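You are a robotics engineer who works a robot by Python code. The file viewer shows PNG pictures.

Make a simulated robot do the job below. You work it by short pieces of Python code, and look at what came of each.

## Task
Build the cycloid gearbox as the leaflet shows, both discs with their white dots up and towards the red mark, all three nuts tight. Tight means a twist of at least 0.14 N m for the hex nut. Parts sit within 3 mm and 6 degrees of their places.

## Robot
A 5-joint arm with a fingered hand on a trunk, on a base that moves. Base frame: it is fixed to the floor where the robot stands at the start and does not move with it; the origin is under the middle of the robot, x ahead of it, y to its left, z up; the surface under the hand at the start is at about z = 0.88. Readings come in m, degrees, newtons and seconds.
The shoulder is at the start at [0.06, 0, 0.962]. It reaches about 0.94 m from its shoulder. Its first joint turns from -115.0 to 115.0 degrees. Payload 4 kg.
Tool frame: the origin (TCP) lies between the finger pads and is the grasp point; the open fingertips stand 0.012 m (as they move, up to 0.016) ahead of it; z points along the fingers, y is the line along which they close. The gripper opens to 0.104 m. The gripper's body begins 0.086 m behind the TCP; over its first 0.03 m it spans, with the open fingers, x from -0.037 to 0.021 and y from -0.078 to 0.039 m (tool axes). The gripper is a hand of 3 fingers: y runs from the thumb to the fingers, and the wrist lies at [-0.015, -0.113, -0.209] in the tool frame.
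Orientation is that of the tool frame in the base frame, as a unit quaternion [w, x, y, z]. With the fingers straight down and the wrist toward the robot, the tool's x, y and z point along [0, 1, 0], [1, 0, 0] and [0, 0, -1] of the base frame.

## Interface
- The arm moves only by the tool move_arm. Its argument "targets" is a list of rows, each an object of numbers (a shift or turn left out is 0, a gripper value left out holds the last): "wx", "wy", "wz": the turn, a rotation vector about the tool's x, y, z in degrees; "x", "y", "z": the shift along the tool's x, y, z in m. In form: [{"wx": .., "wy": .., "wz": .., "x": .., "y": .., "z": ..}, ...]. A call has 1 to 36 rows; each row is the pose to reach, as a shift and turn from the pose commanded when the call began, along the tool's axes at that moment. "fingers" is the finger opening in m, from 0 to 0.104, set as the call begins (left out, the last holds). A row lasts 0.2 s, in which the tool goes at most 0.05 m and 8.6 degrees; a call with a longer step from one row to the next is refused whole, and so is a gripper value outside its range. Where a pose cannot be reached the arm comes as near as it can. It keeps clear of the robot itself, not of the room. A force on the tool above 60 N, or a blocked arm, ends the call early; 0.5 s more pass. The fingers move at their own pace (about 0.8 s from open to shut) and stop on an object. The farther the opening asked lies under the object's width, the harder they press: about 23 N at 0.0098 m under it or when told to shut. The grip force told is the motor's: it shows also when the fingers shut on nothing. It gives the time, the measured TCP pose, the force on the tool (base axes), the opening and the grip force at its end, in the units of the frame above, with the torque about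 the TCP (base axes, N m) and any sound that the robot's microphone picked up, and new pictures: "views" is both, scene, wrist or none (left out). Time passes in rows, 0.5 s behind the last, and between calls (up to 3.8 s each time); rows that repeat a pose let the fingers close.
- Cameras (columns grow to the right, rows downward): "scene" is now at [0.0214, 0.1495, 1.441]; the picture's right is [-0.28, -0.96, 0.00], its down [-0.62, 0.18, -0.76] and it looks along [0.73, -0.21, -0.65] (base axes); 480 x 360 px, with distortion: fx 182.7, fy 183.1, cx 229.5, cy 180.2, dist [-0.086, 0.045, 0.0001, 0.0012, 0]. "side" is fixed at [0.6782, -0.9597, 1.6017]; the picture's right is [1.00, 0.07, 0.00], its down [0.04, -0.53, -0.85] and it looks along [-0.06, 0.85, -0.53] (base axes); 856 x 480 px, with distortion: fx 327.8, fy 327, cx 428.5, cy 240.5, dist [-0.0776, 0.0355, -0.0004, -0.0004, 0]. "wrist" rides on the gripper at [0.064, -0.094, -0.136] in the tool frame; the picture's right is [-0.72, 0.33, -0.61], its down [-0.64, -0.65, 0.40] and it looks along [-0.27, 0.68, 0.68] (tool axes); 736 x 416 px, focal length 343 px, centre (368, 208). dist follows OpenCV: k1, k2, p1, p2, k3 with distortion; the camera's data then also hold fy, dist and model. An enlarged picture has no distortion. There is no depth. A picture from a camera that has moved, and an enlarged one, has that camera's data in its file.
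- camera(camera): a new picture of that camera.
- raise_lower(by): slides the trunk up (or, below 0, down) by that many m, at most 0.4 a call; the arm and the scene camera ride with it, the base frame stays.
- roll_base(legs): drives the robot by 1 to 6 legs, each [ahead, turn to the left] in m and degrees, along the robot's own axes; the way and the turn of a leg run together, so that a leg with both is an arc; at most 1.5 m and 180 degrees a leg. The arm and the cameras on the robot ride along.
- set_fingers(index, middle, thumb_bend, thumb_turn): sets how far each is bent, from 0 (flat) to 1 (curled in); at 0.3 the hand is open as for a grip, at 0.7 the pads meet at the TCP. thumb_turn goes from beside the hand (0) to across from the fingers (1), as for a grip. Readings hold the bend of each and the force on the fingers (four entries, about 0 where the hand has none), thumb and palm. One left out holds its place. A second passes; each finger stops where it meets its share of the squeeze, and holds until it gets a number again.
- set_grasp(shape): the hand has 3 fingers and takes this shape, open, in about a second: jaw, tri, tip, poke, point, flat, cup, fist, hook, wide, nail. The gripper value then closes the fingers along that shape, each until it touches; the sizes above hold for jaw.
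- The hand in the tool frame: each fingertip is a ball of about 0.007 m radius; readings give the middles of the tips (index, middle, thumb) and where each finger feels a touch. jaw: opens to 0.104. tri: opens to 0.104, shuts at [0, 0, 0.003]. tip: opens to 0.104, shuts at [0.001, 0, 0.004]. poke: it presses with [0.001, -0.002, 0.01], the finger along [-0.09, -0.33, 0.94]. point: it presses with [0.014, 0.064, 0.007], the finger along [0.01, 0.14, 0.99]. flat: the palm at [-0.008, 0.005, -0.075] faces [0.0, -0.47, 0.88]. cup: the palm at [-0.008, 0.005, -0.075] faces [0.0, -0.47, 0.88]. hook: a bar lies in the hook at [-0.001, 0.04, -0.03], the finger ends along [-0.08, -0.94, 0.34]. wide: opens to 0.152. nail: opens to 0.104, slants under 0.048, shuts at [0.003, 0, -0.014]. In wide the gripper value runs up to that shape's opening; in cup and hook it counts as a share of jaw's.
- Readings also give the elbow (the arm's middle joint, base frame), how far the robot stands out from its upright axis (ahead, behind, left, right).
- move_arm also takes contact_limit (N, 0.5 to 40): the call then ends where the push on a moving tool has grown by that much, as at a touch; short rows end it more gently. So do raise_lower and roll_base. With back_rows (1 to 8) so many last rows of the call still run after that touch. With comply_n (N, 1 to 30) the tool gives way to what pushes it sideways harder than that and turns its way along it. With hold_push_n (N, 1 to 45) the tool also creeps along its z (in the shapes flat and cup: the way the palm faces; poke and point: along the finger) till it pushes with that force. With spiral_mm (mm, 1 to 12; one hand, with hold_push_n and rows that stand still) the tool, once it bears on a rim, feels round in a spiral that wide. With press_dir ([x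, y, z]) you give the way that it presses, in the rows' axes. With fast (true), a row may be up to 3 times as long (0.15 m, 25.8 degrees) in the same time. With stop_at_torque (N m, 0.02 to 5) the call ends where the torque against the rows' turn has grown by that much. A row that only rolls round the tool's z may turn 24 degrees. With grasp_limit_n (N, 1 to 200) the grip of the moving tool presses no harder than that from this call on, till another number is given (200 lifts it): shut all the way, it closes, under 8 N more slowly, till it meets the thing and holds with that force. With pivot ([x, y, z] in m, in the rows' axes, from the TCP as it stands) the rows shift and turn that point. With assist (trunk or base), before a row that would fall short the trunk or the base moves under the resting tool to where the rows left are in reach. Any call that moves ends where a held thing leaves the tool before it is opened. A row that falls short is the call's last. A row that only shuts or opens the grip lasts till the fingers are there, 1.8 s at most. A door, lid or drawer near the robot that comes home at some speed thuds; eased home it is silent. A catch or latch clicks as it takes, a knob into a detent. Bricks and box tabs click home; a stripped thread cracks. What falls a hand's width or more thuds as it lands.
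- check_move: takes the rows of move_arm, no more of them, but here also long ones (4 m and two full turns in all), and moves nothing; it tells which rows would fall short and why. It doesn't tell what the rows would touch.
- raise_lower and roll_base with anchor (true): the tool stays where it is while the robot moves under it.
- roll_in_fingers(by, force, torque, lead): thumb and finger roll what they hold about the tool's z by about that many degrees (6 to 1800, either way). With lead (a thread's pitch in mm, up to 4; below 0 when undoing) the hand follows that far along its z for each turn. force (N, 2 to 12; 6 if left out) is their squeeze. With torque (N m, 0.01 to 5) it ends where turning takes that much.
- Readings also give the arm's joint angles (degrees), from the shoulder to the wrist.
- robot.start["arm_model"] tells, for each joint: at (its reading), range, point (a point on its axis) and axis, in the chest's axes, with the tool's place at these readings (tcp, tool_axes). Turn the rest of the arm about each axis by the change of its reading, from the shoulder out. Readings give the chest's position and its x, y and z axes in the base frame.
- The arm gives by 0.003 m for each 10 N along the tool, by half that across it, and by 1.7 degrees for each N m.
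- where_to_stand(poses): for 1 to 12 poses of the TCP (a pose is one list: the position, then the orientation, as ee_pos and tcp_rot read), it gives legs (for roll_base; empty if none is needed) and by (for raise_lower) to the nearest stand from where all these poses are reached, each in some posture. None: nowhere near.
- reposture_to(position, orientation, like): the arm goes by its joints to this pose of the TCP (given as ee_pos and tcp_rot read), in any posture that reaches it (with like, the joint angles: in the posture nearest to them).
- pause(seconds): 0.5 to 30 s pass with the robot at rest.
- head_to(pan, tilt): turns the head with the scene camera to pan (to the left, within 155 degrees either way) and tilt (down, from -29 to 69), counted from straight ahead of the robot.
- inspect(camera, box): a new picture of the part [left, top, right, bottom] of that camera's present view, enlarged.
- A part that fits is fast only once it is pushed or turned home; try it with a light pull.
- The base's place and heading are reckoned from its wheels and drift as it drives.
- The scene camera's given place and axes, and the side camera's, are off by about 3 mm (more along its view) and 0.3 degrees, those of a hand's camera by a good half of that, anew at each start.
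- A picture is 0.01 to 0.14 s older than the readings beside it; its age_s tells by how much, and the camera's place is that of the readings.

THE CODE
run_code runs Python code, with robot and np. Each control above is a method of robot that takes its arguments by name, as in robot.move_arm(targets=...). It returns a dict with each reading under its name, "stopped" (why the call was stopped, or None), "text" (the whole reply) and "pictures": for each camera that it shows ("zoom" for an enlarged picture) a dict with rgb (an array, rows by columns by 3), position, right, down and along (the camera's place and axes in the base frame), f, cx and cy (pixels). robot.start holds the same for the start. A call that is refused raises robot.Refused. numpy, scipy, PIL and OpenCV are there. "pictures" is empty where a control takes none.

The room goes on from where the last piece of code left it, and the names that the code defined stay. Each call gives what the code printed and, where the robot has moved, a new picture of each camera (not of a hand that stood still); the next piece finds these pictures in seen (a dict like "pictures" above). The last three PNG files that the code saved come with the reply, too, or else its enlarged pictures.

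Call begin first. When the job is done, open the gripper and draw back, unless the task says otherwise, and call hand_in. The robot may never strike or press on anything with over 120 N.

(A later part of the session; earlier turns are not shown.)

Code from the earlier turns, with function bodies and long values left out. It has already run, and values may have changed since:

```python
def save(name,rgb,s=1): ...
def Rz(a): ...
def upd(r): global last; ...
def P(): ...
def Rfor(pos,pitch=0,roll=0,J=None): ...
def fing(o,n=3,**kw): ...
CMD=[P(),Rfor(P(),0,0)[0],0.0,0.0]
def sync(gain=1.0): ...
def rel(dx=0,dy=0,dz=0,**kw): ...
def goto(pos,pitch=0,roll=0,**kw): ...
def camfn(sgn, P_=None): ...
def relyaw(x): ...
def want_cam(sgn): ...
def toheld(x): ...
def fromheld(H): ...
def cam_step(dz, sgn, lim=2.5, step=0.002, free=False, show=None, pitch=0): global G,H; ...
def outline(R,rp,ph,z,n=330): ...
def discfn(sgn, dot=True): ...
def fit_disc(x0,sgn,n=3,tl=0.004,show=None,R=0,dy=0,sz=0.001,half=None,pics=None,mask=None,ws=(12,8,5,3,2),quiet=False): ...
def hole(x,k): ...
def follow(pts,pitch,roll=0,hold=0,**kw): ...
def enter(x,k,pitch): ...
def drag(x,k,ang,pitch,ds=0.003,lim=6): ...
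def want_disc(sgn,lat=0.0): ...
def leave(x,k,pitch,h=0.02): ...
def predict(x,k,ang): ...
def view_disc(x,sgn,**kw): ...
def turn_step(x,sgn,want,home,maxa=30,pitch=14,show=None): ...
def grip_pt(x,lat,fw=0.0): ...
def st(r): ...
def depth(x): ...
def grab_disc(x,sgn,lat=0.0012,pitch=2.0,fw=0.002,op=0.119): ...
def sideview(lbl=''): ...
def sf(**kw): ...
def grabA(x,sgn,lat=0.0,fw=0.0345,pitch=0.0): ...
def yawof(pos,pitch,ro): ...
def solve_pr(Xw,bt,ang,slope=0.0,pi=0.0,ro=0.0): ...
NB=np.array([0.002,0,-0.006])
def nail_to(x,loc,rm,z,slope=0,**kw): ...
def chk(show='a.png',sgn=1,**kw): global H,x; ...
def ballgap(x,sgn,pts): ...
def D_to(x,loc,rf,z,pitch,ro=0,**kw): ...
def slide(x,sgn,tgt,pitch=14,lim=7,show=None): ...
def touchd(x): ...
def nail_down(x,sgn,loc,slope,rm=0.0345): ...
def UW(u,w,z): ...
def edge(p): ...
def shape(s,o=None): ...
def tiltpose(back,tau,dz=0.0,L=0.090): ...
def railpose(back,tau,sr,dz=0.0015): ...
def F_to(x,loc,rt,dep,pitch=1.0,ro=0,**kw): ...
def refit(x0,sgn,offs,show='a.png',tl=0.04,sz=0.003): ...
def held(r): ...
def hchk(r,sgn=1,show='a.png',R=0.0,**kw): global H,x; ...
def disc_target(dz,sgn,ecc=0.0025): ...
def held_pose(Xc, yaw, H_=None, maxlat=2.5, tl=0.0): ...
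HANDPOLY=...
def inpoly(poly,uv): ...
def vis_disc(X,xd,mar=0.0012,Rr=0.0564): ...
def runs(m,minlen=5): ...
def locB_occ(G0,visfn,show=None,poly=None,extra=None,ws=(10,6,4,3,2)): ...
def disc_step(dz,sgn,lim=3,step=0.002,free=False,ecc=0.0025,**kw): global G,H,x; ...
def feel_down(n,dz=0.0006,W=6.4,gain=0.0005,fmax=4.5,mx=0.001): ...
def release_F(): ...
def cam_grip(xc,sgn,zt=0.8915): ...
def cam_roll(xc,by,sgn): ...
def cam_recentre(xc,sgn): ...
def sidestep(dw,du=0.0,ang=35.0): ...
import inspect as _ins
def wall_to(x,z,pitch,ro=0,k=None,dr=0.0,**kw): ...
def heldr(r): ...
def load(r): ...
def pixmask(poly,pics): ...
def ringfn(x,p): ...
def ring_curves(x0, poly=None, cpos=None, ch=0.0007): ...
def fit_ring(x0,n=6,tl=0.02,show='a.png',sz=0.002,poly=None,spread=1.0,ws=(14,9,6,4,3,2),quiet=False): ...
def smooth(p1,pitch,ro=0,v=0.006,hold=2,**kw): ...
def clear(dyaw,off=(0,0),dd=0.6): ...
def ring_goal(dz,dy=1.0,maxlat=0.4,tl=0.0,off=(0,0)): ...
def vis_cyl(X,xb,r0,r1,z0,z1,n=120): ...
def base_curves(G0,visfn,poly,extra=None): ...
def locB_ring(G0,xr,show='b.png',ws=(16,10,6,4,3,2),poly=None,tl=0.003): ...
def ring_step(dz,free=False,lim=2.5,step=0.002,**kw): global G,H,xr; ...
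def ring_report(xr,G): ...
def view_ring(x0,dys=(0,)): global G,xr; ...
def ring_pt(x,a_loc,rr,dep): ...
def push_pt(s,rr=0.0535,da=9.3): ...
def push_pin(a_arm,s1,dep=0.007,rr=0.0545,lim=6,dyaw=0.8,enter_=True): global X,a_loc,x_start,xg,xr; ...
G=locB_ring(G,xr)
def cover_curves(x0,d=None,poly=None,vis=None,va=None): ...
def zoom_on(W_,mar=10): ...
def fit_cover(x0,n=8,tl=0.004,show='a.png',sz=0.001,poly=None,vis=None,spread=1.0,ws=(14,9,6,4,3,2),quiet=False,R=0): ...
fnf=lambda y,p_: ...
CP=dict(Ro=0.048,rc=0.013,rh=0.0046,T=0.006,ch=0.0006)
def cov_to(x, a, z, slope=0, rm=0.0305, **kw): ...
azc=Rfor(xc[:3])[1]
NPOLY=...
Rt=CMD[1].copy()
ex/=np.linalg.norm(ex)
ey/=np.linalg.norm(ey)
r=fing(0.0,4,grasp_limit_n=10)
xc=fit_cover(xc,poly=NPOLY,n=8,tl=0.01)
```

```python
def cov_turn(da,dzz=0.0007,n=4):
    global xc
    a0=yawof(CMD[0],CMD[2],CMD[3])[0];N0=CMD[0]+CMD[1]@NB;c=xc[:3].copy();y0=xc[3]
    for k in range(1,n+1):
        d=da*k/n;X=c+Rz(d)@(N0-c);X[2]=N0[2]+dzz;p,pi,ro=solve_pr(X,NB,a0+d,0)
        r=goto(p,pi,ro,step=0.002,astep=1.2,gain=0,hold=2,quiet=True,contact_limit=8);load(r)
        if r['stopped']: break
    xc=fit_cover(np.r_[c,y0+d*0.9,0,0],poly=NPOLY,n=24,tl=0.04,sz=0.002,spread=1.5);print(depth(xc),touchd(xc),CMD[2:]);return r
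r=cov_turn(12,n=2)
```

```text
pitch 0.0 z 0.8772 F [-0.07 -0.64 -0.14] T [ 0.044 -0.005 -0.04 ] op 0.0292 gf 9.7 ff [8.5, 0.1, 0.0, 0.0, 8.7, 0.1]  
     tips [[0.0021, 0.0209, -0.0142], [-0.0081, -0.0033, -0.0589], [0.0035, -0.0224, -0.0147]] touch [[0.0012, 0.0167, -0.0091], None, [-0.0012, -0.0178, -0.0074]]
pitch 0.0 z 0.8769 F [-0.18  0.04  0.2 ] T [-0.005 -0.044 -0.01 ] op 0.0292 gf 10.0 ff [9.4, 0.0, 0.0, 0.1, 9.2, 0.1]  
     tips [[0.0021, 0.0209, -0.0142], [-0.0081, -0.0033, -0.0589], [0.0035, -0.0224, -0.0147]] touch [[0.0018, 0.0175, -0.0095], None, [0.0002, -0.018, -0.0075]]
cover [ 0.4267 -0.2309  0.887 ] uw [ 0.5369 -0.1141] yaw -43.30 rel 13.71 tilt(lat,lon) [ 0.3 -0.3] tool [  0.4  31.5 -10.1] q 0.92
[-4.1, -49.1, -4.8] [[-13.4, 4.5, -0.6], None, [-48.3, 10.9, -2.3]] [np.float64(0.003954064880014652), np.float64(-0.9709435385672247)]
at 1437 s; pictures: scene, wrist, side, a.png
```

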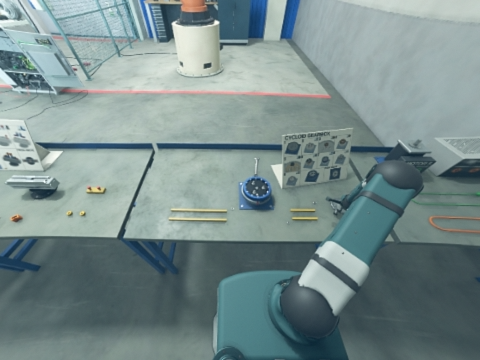

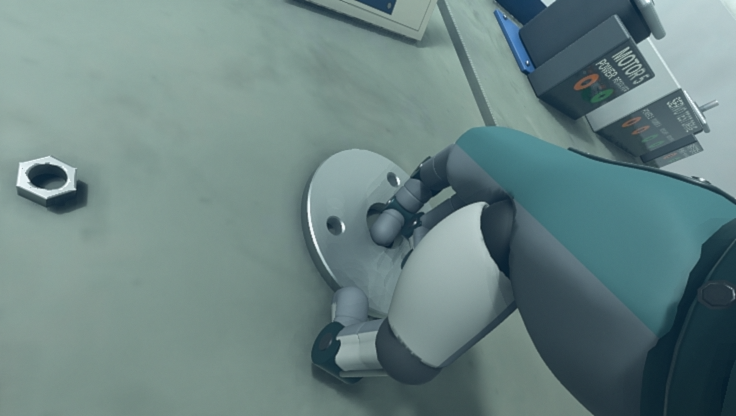

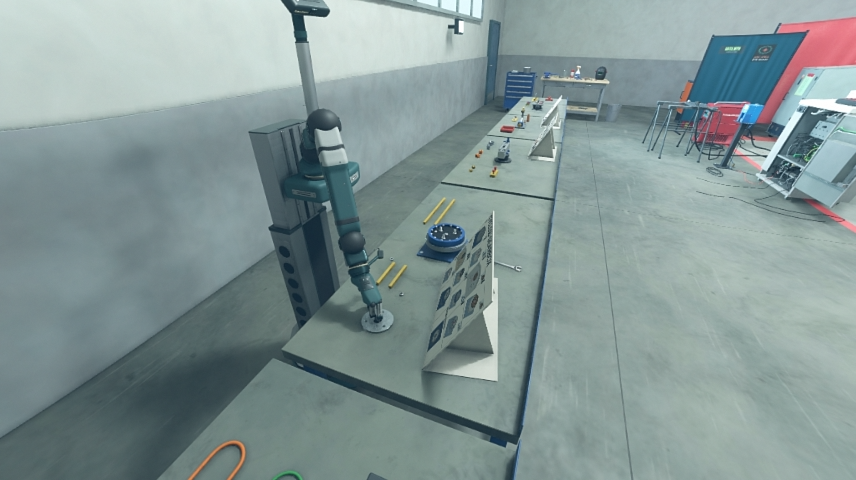

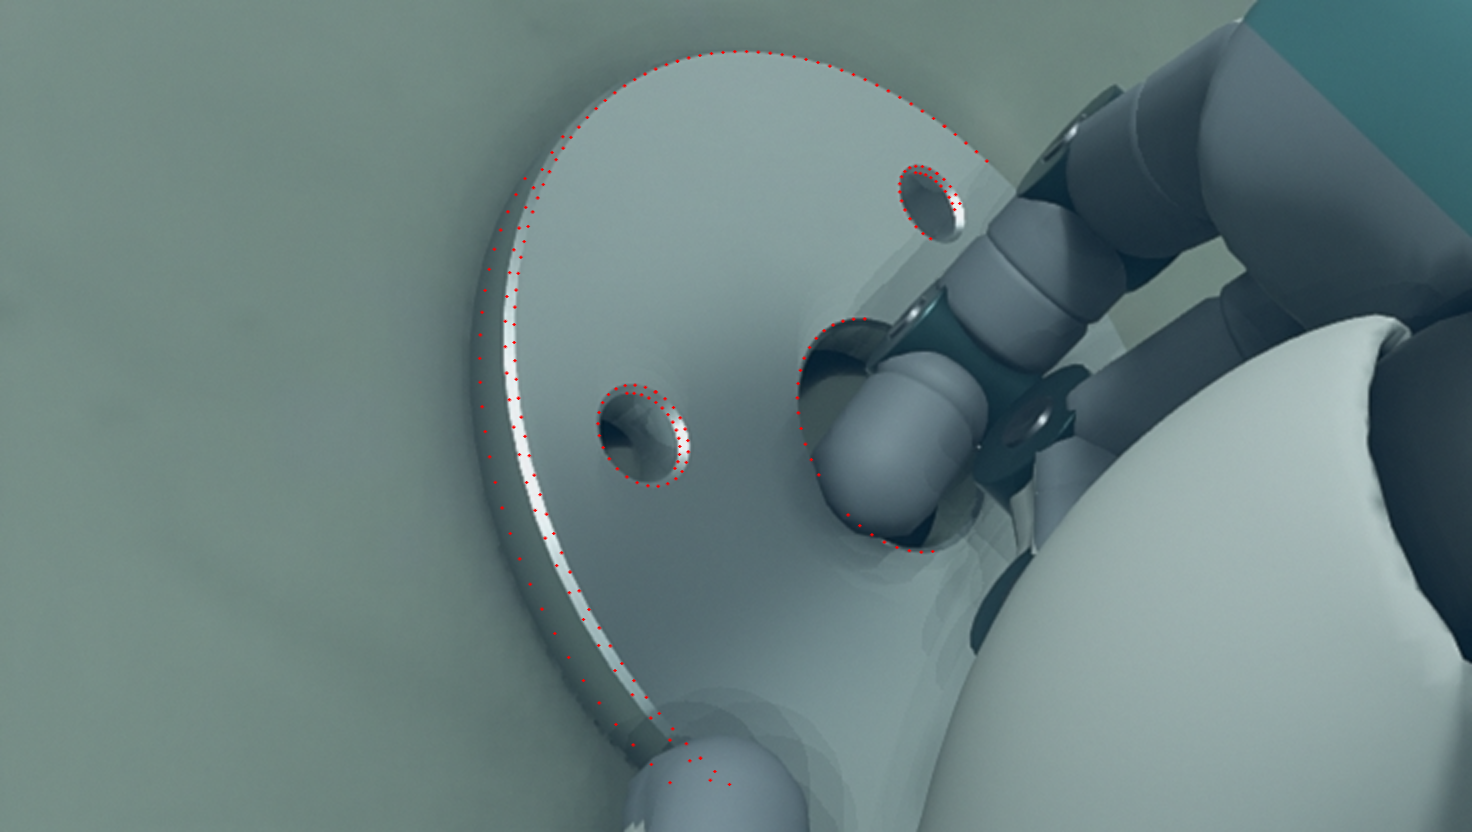

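```python
r=cov_turn(14.8,dzz=0.0,n=3)
print('want',(G[3]-Rfor(G[:3])[1])%120)
```

```text
pitch 0.5 z 0.8780 F [0.12 0.29 2.79] T [ 0.01  -0.077 -0.05 ] op 0.0281 gf 9.6 ff [10.7, 0.0, 0.0, 0.0, 9.0, 0.1]  
     tips [[0.0012, 0.0212, -0.0131], [-0.0081, -0.0033, -0.0589], [0.0028, -0.0228, -0.0149]] touch [[0.0013, 0.0166, -0.0091], None, [-0.002, -0.0172, -0.0071]]
pitch 0.9 z 0.8785 F [ 0.17 -0.35  2.89] T [ 0.043 -0.063 -0.09 ] op 0.0281 gf 10.2 ff [11.4, 0.0, 0.0, 0.1, 9.3, 0.1]  
     tips [[0.0012, 0.0212, -0.0131], [-0.0081, -0.0033, -0.0589], [0.0028, -0.0228, -0.0149]] touch [[0.0006, 0.017, -0.0091], None, [-0.0025, -0.0177, -0.0076]]
pitch 1.6 z 0.8779 F [0.   0.   2.74] T [ 0.02  -0.024 -0.06 ] op 0.0286 gf 10.1 ff [10.9, 0.0, 0.1, 0.0, 9.7, 0.0]  
     tips [[0.0019, 0.0214, -0.0139], [-0.0081, -0.0033, -0.0589], [0.0028, -0.0228, -0.0149]] touch [[0.002, 0.017, -0.0088], None, [-0.0012, -0.0187, -0.007]]
cover [ 0.4268 -0.2309  0.8865] uw [ 0.537  -0.1141] yaw -28.73 rel 28.26 tilt(lat,lon) [ 0.4 -0.2] tool [-0.2 31.7 -9.3] q 0.89
[-4.1, -50.3, -5.1] [[-13.9, 5.3, -0.9], None, [-49.5, 9.7, -1.8]] [np.float64(1.6035406176717157), np.float64(-19.293652462622276)]
want 27.90871884466714
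at 1442 s; pictures: scene, wrist, side, a.png
```

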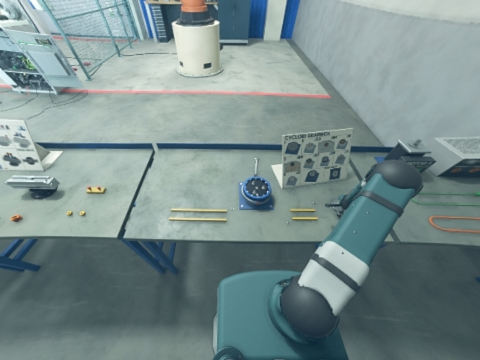

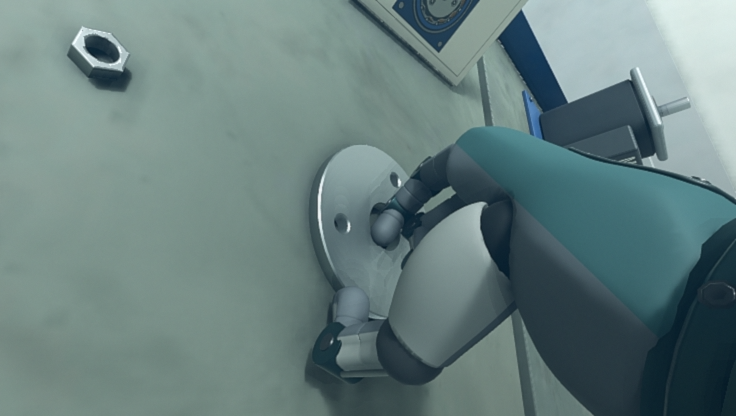

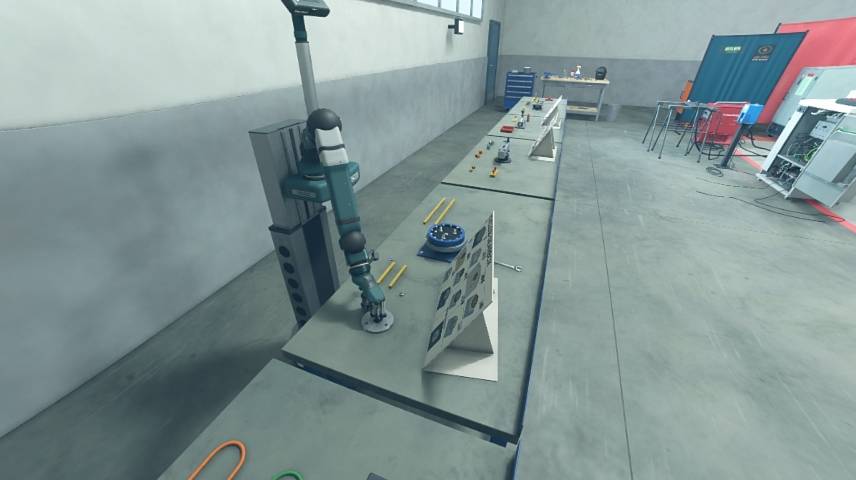

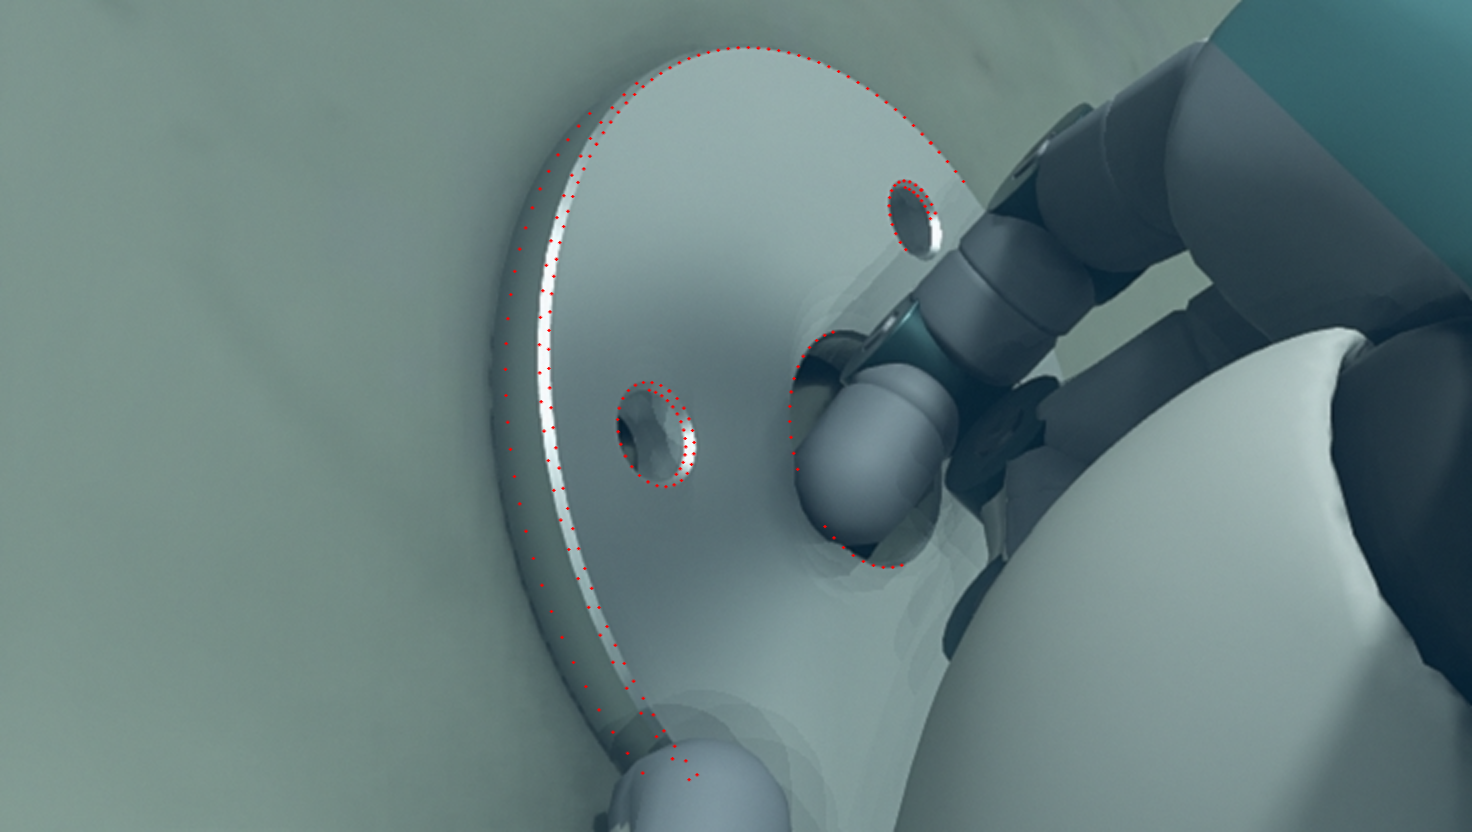

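```python
r=fing(0.038,5);st(r)
r=rel(dz=0.014,step=0.002,gain=0,quiet=True)
r=fing(0.041,5)
azc=Rfor(xc[:3])[1]
r=cov_to(xc,azc,0.896,step=0.004,astep=2,hold=3,quiet=True,rm=0.0315)
xc=fit_cover(xc,poly=NPOLY,n=8)
r=cov_to(xc,azc,0.889,step=0.002,hold=3,quiet=True,rm=0.0315)
xc=fit_cover(xc,poly=NPOLY,n=8)
r=cov_to(xc,azc,0.876,step=0.001,contact_limit=2.5,rm=0.0315);r=upd(robot.pause(seconds=0.5));st(r)
xc=fit_cover(xc,poly=NPOLY,n=6);print(depth(xc),touchd(xc))
```

```text
F [-0.16, -0.07, 0.79] T [-0.04, 0.0, -0.01] z 0.8774 op 0.0379 gf 0.2 ff [0.4, 0.0, 0.0, 0.0, 0.1, 0.0] 
   tips [[0.0014, 0.0259, -0.0139], [-0.0081, -0.0033, -0.0589], [0.0019, -0.0283, -0.0148]] 
   touch None
cover [ 0.427  -0.2307  0.888 ] uw [ 0.5372 -0.1138] yaw -28.75 rel 28.23 tilt(lat,lon) [ 0.3 -0.3] tool [ 2.3 31.4  2. ] q 0.89
cover [ 0.4275 -0.2309  0.888 ] uw [ 0.5377 -0.1139] yaw -28.85 rel 28.09 tilt(lat,lon) [ 0.3 -0.3] tool [ 2.4 31.9 -5. ] q 0.93
t 1454.3 pos [ 0.4107 -0.2066  0.8759] pitch/roll/az 0.2 -0.6 -57.0 F [0.1, -0.2, 1.3] op 0.0412 gf 0.1 STOP: stopped in row 10: the force on the tool changed by as much as was asked; the commanded pose now lies on the row's line, as far along as the tool got 
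   F [0.37, -0.18, 1.18] T [-0.04, -0.04, 0.03] z 0.8759 op 0.0412 gf 0.1 ff [1.2, 0.1, 0.1, 0.1, 0.1, 0.1] 
   tips [[0.0009, 0.0267, -0.0144], [-0.0085, -0.0032, -0.0467], [0.0009, -0.028, -0.0152]] 
   touch [[-0.0004, 0.0433, -0.0128], None, None]
cover [ 0.4265 -0.2301  0.8868] uw [ 0.5365 -0.1133] yaw -28.80 rel 28.18 tilt(lat,lon) [ 0.3 -0.2] tool [  1.7  30.5 -11.1] q 0.91
[-3.4, -35.8, -4.4] [[10.3, -7.9, 1.7], None, None]
at 1455 s; pictures: scene, wrist, side, a.png
```

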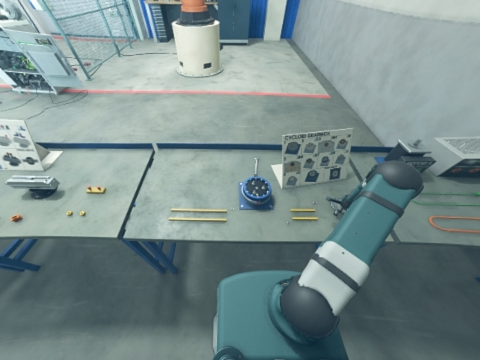

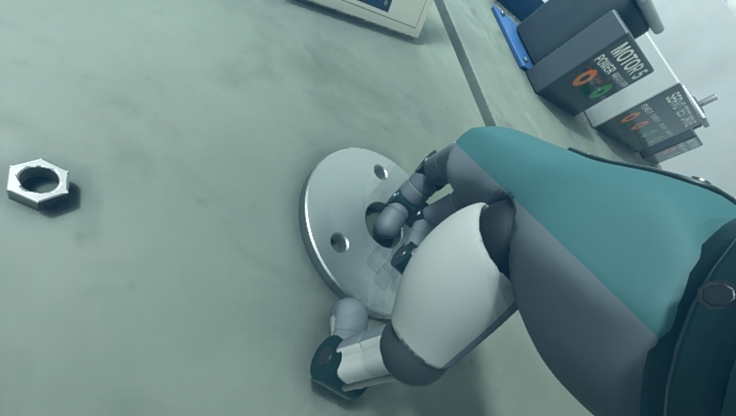

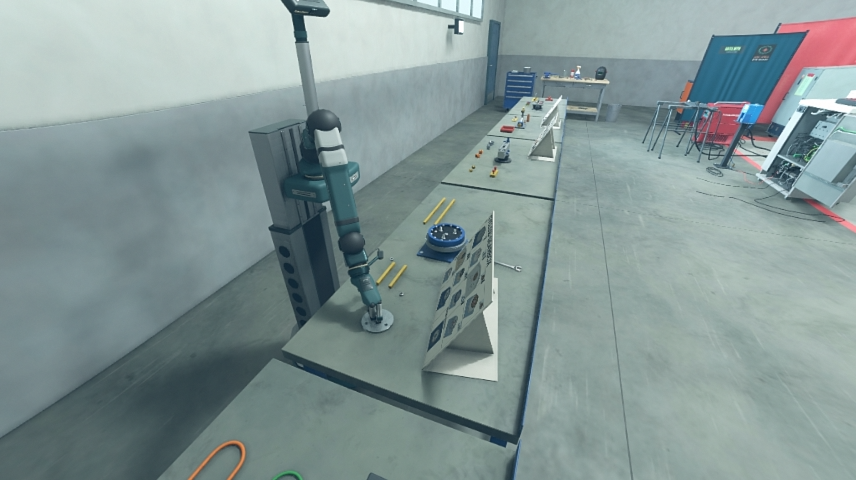

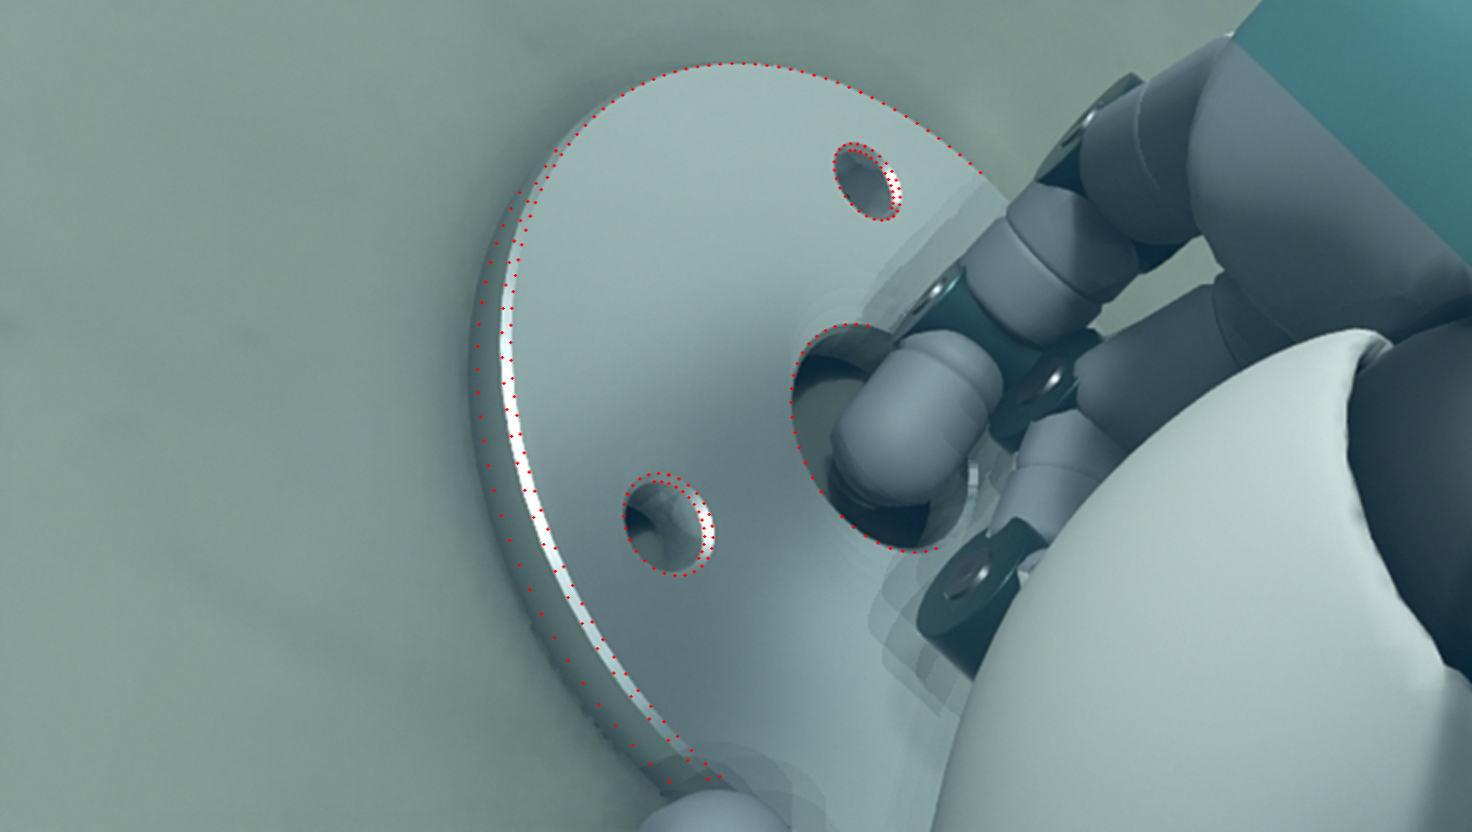

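```python
CP['T']=0.008
Rt=CMD[1].copy();ex=np.r_[Rt[:2,0],0];ex/=np.linalg.norm(ex);ey=np.r_[Rt[:2,1],0];ey/=np.linalg.norm(ey)
r=goto(CMD[0]+0.0003*ex-0.001*ey,CMD[2],CMD[3],step=0.001,hold=1,gain=0,quiet=True)
r=fing(0.035,5);st(r)
r=goto(CMD[0]+[0,0,-0.004],CMD[2],CMD[3],step=0.0007,contact_limit=3,gain=0);r=upd(robot.pause(seconds=0.5));st(r)
xc=fit_cover(xc,poly=NPOLY,n=6);print(depth(xc),touchd(xc))
r=fing(0.0,6,grasp_limit_n=5,hold_push_n=3);sync();st(r)
r=fing(0.0,5,grasp_limit_n=200);st(r)
xc=fit_cover(xc,poly=NPOLY,n=8,tl=0.01);print(depth(xc),touchd(xc));H=toheld(xc)
r=rel(dz=0.005,step=0.001,hold=4,gain=0,quiet=True);load(r)
xc=fit_cover(fromheld(H),poly=NPOLY,n=16,tl=0.04,sz=0.002);print(depth(xc),touchd(xc))
```

```text
F [0.22, -0.11, 0.65] T [0.0, 0.01, -0.01] z 0.8758 op 0.0354 gf 0.0 ff [0.1, 0.1, 0.1, 0.1, 0.1, 0.0] 
   tips [[0.0018, 0.0253, -0.0138], [-0.0095, -0.0038, -0.0468], [0.0017, -0.0253, -0.0146]] 
   touch None
t 1458.5 pos [ 0.41   -0.2043  0.8754] pitch/roll/az 0.2 -0.5 -56.9 F [-0.8, 0.8, 2.0] op 0.0349 gf 0.0 STOP: stopped in row 5: the force on the tool changed by as much as was asked; the commanded pose now lies on the row's line, as far along as the tool got 
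   F [-0.48, 1.04, 1.64] T [-0.02, -0.02, 0.01] z 0.8754 op 0.0349 gf 0.0 ff [1.7, 0.1, 0.0, 0.1, 0.0, 0.0] 
   tips [[0.0018, 0.0253, -0.0138], [-0.0095, -0.0038, -0.0468], [0.0013, -0.0243, -0.0141]] 
   touch [[0.0001, 0.0446, -0.0132], None, None]
cover [ 0.4276 -0.2309  0.8871] uw [ 0.5378 -0.1139] yaw -28.85 rel 28.09 tilt(lat,lon) [ 0.3 -0.2] tool [  1.9  32.7 -11.7] q 0.91
[-2.1, -35.3, -2.6] [[9.7, -7.2, 1.5], None, None]
   F [-0.85, -0.08, 3.1] T [-0.05, -0.08, 0.02] z 0.8746 op 0.0314 gf 4.5 ff [6.8, 0.1, 0.0, 0.0, 4.7, 0.0] 
   tips [[0.0012, 0.0231, -0.0139], [-0.0087, -0.0032, -0.0563], [0.0021, -0.0226, -0.0161]] 
   touch [[-0.0011, 0.0184, -0.0095], None, [0.0038, -0.0173, -0.0123]]
   F [-1.46, -0.45, 3.64] T [0.0, -0.02, 0.03] z 0.875 op 0.0298 gf 23.5 ff [19.2, 0.0, 0.0, 0.0, 19.4, 0.0] 
   tips [[0.0024, 0.0232, -0.0136], [-0.0087, -0.0023, -0.058], [0.0038, -0.0229, -0.0151]] 
   touch [[-0.0006, 0.0182, -0.0089], None, [0.0047, -0.0169, -0.009]]
cover [ 0.4301 -0.2305  0.8868] uw [ 0.5402 -0.1128] yaw -29.43 rel 27.28 tilt(lat,lon) [ 0.1 -0.3] tool [  2.2  32.1 -12.1] q 0.91
[-1.5, -46.0, -3.1] [[-13.6, 3.8, -3.2], None, [-42.5, 24.5, -3.0]]
pitch -0.2 z 0.8773 F [-0.45  0.2  -2.91] T [-0.014  0.033 -0.02 ] op 0.0292 gf 22.9 ff [17.5, 0.1, 0.0, 0.1, 17.9, 0.0]  
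     tips [[0.0032, 0.0223, -0.0127], [-0.009, -0.0009, -0.0588], [0.0031, -0.0217, -0.015]] touch [[-0.0009, 0.0177, -0.0081], None, [0.0033, -0.0166, -0.0093]]
cover [ 0.43   -0.2311  0.8907] uw [ 0.5402 -0.1135] yaw -30.94 rel 25.74 tilt(lat,lon) [0.  0.3] tool [  1.7  32.5 -11. ] q 0.93
[-1.6, -47.6, -3.6] [[-14.5, 4.0, -3.0], None, [-43.7, 22.6, -2.1]]
at 1464 s; pictures: scene, wrist, side, a.png
```

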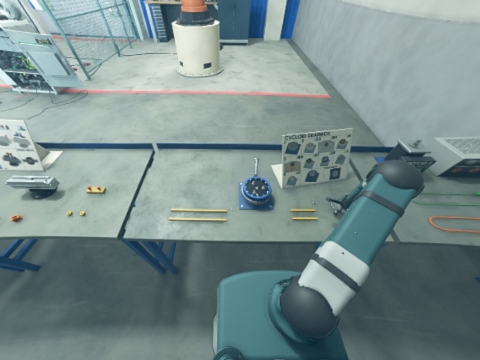

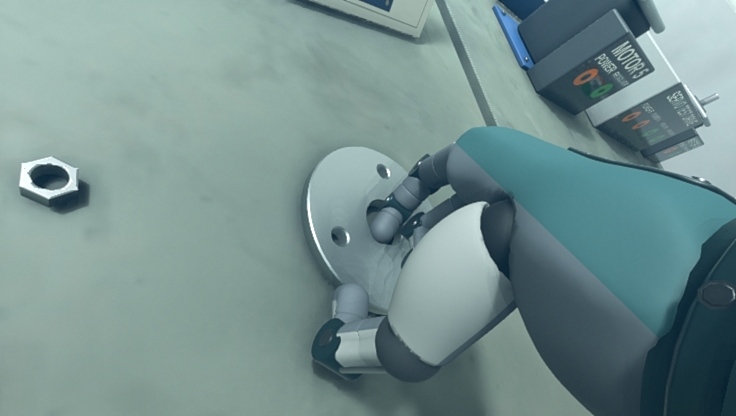

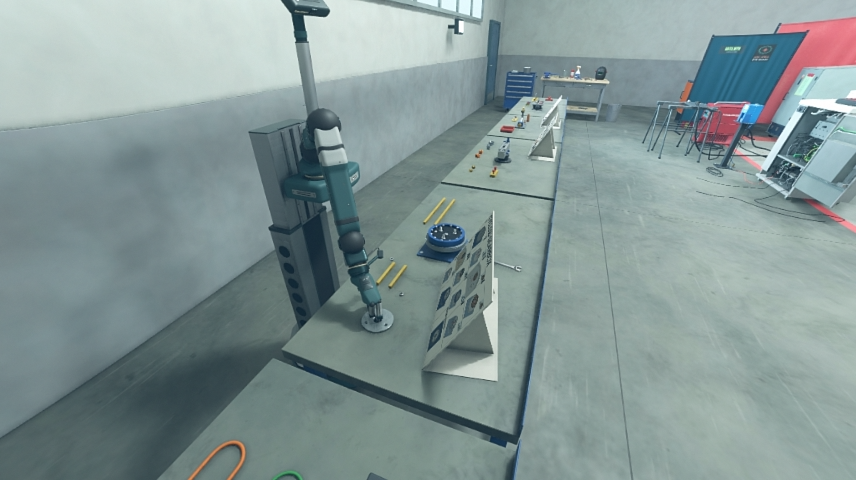

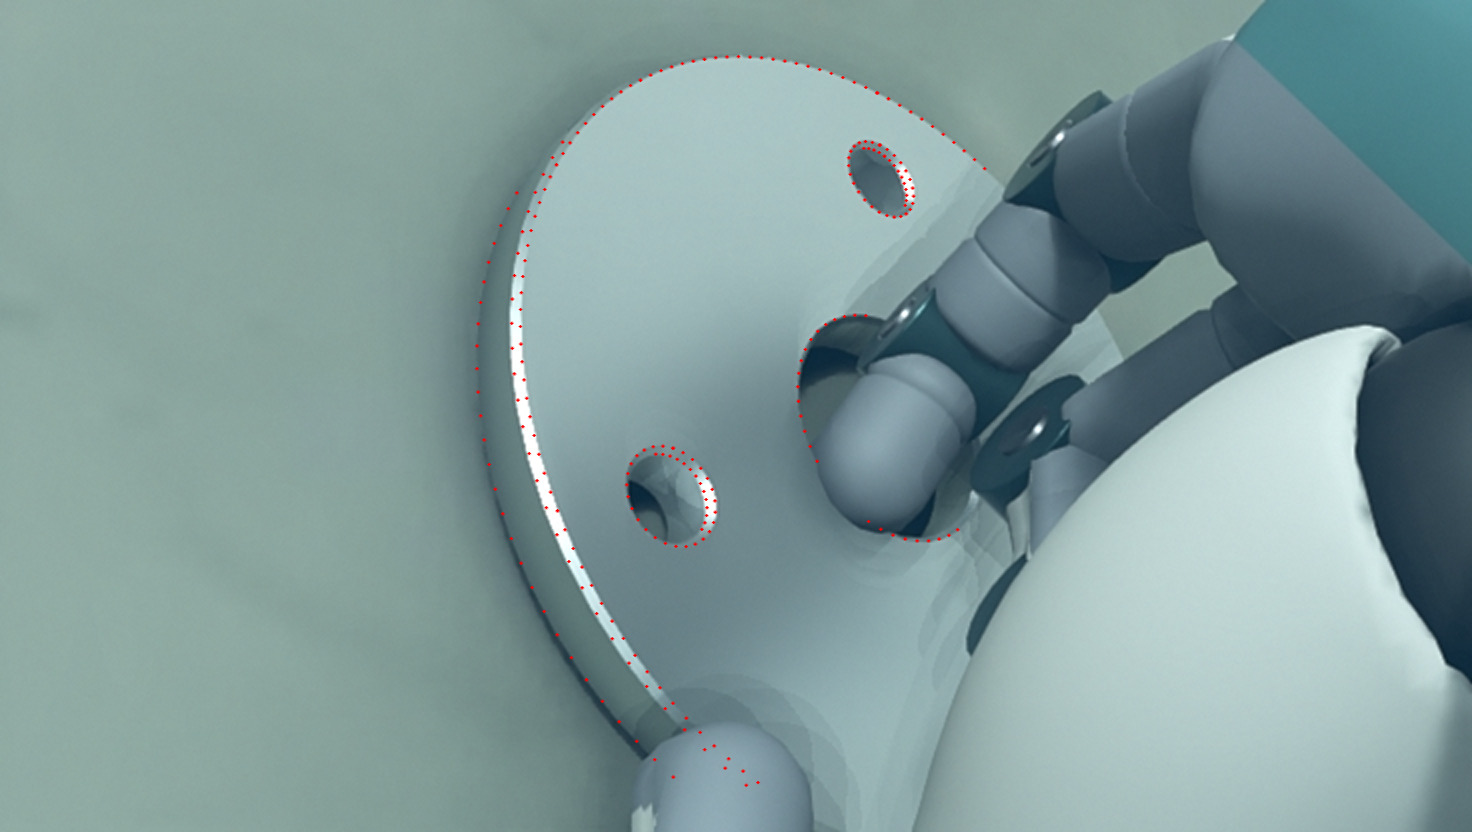

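```python
H=toheld(xc)
r=rel(dz=0.004,step=0.001,hold=4,gain=0,quiet=True);load(r)
xc=fit_cover(fromheld(H),poly=NPOLY,n=16,tl=0.04,sz=0.002);print(depth(xc),touchd(xc));H=toheld(xc)
r=upd(robot.pause(seconds=8));load(r)
xc=fit_cover(fromheld(H),poly=NPOLY,n=16,tl=0.04,sz=0.002);print(depth(xc),touchd(xc));H=toheld(xc)
save('c.png',sideview(),2)
```

```text
pitch -0.2 z 0.8797 F [ 0.18  0.1  -3.1 ] T [-0.01  0.15 -0.01] op 0.0287 gf 23.1 ff [18.1, 0.0, 0.0, 0.1, 18.3, 0.1]  
     tips [[0.002, 0.0228, -0.0127], [-0.009, -0.0009, -0.0588], [0.0031, -0.0217, -0.015]] touch [[-0.0011, 0.0178, -0.0084], None, [0.0009, -0.0155, -0.0084]]
cover [ 0.4296 -0.2321  0.8928] uw [ 0.54   -0.1145] yaw -32.03 rel 24.73 tilt(lat,lon) [-1.3  2.4] tool [ 0.9 33.1 -9.1] q 0.90
[-3.1, -47.9, -3.4] [[-14.7, 4.6, -1.4], None, [-44.2, 20.1, -2.9]]
pitch -0.2 z 0.8797 F [ 0.14 -0.08 -3.37] T [-0.003  0.05  -0.01 ] op 0.0287 gf 22.5 ff [19.5, 0.0, 0.1, 0.0, 19.6, 0.0]  
     tips [[0.002, 0.0228, -0.0127], [-0.009, -0.0009, -0.0588], [0.0026, -0.022, -0.0146]] touch [[-0.0016, 0.0179, -0.0079], None, [0.001, -0.0165, -0.0075]]
cover [ 0.429  -0.2324  0.893 ] uw [ 0.5395 -0.115 ] yaw -31.56 rel 25.25 tilt(lat,lon) [-2.2  2. ] tool [ 0.2 33.  -9.3] q 0.92
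[-3.1, -47.8, -3.3] [[-14.4, 4.8, -2.0], None, [-44.4, 21.6, -3.7]]
at 1474 s; pictures: scene, wrist, side, a.png, c.png
```

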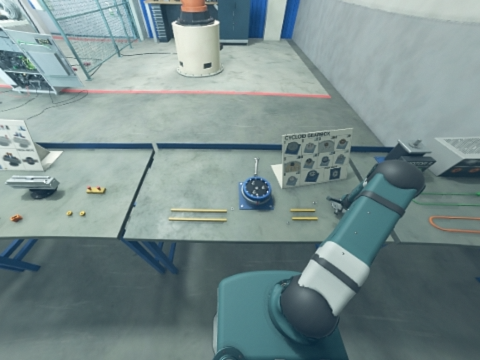

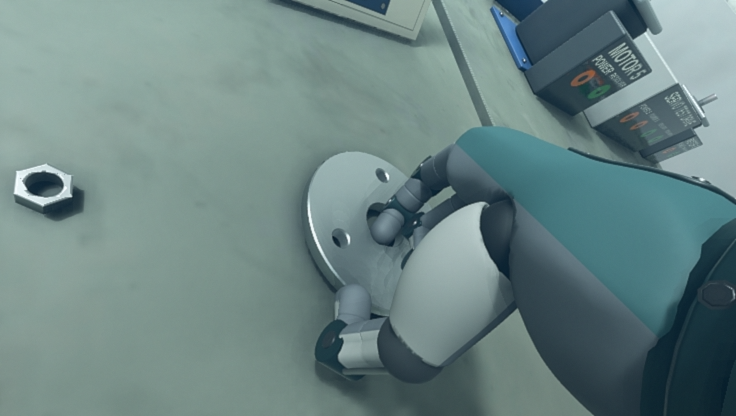

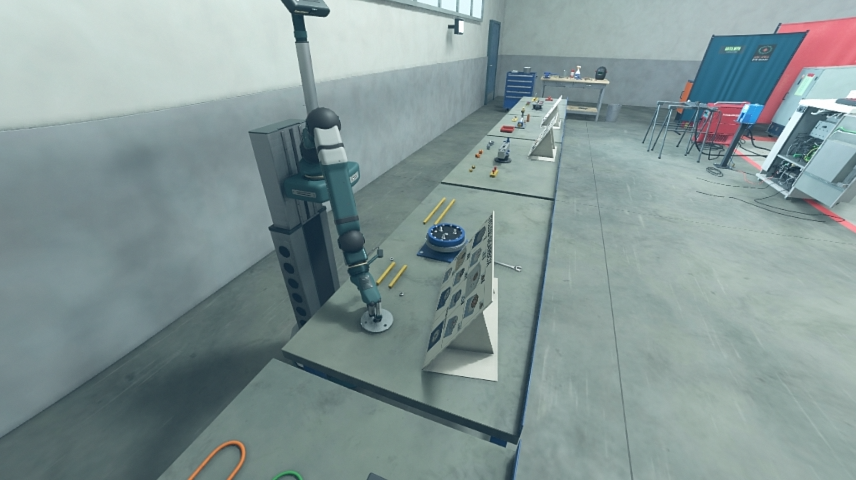

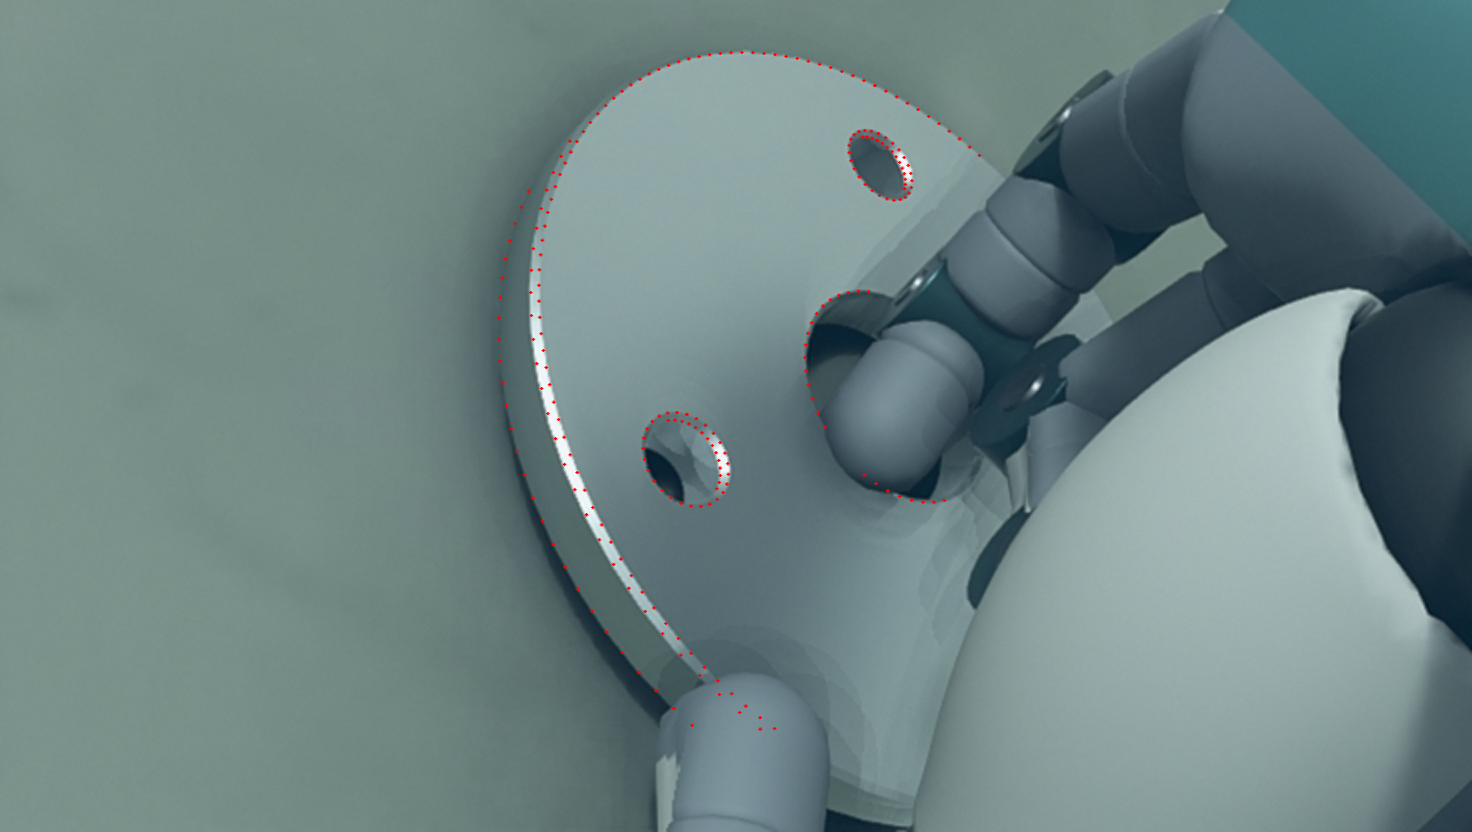

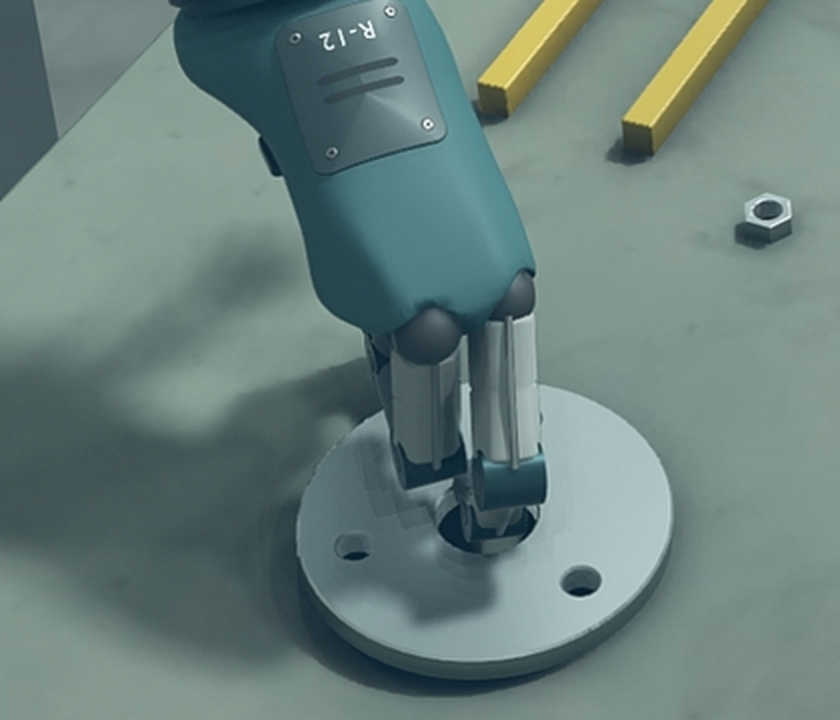

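```python
r=rel(dz=-0.0065,step=0.001,contact_limit=5,gain=0,quiet=True,hold=2);load(r)
r=fing(0.0,3,grasp_limit_n=10)
xc=fit_cover(np.r_[xc[:2],0.8875,xc[3],0,0],poly=NPOLY,n=16,tl=0.03,sz=0.002)
want=(G[3]-Rfor(G[:3])[1])%120;da=want-(xc[3]-Rfor(xc[:3])[1])%120;print(da)
r=cov_turn(da*1.05,dzz=0,n=1)
r=fing(0.036,5);st(r)
r=rel(dz=0.02,step=0.003,gain=0,quiet=True)
r=goto(np.r_[xc[:2],0.95],0,0,step=0.008,astep=2,hold=2,quiet=True)
r=shape('jaw',0.104)
xc=fit_cover(np.r_[xc[:2],0.8872,xc[3],0,0],n=8,poly=HANDPOLY)
```

```text
pitch 0.0 z 0.8772 F [-0.94  0.23  2.4 ] T [-0.022  0.003 -0.05 ] op 0.0281 gf 23.0 ff [19.5, 0.0, 0.0, 0.0, 19.9, 0.0]  
     tips [[0.0016, 0.0223, -0.013], [-0.009, -0.0009, -0.0588], [0.0006, -0.022, -0.014]] touch [[-0.0026, 0.0175, -0.0078], None, [0.0015, -0.0166, -0.0071]]
cover [ 0.4287 -0.231   0.8881] uw [ 0.5389 -0.1137] yaw -30.41 rel 26.36 tilt(lat,lon) [ 0.1 -0.4] tool [  0.7  31.7 -10.9] q 0.93
1.4355102127675465
pitch -0.3 z 0.8767 F [0.38 0.47 0.96] T [-0.005 -0.008 -0.05 ] op 0.0293 gf 10.2 ff [8.8, 0.0, 0.0, 0.1, 8.0, 0.0]  
     tips [[0.0019, 0.0221, -0.0138], [-0.009, -0.0009, -0.0588], [0.0007, -0.0236, -0.0158]] touch [[-0.0016, 0.0172, -0.0091], None, [0.0012, -0.0165, -0.0088]]
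cover [ 0.4282 -0.2312  0.8882] uw [ 0.5385 -0.114 ] yaw -30.05 rel 26.77 tilt(lat,lon) [ 0.1 -0.5] tool [  0.1  31.6 -11.1] q 0.90
[-2.8, -48.3, -5.2] [[-13.8, 4.5, -1.8], None, [-43.2, 21.2, -1.9]] [np.float64(0.022813834762174606), np.float64(-2.3318529742349527)]
   F [0.02, 0.28, 0.65] T [0.01, 0.01, -0.03] z 0.8767 op 0.0358 gf 0.0 ff [0.4, 0.0, 0.1, 0.0, 0.0, 0.0] 
   tips [[0.0006, 0.0253, -0.0129], [-0.0094, -0.0022, -0.0556], [0.0012, -0.0264, -0.0151]] 
   touch [[0.0002, 0.0434, -0.012], None, None]
jaw [[0.0056, 0.0551, 0.0034], [-0.0111, 0.0591, 0.0045], [0.0002, -0.0601, 0.001]] [0.32, 0.3, 0.3, 0.97]
cover [ 0.4274 -0.2309  0.8875] uw [ 0.5376 -0.1139] yaw -30.28 rel 26.58 tilt(lat,lon) [0.1 0. ] tool [-0.1  0.  61.4] q 0.89
at 1486 s; pictures: scene, wrist, side, a.png
```

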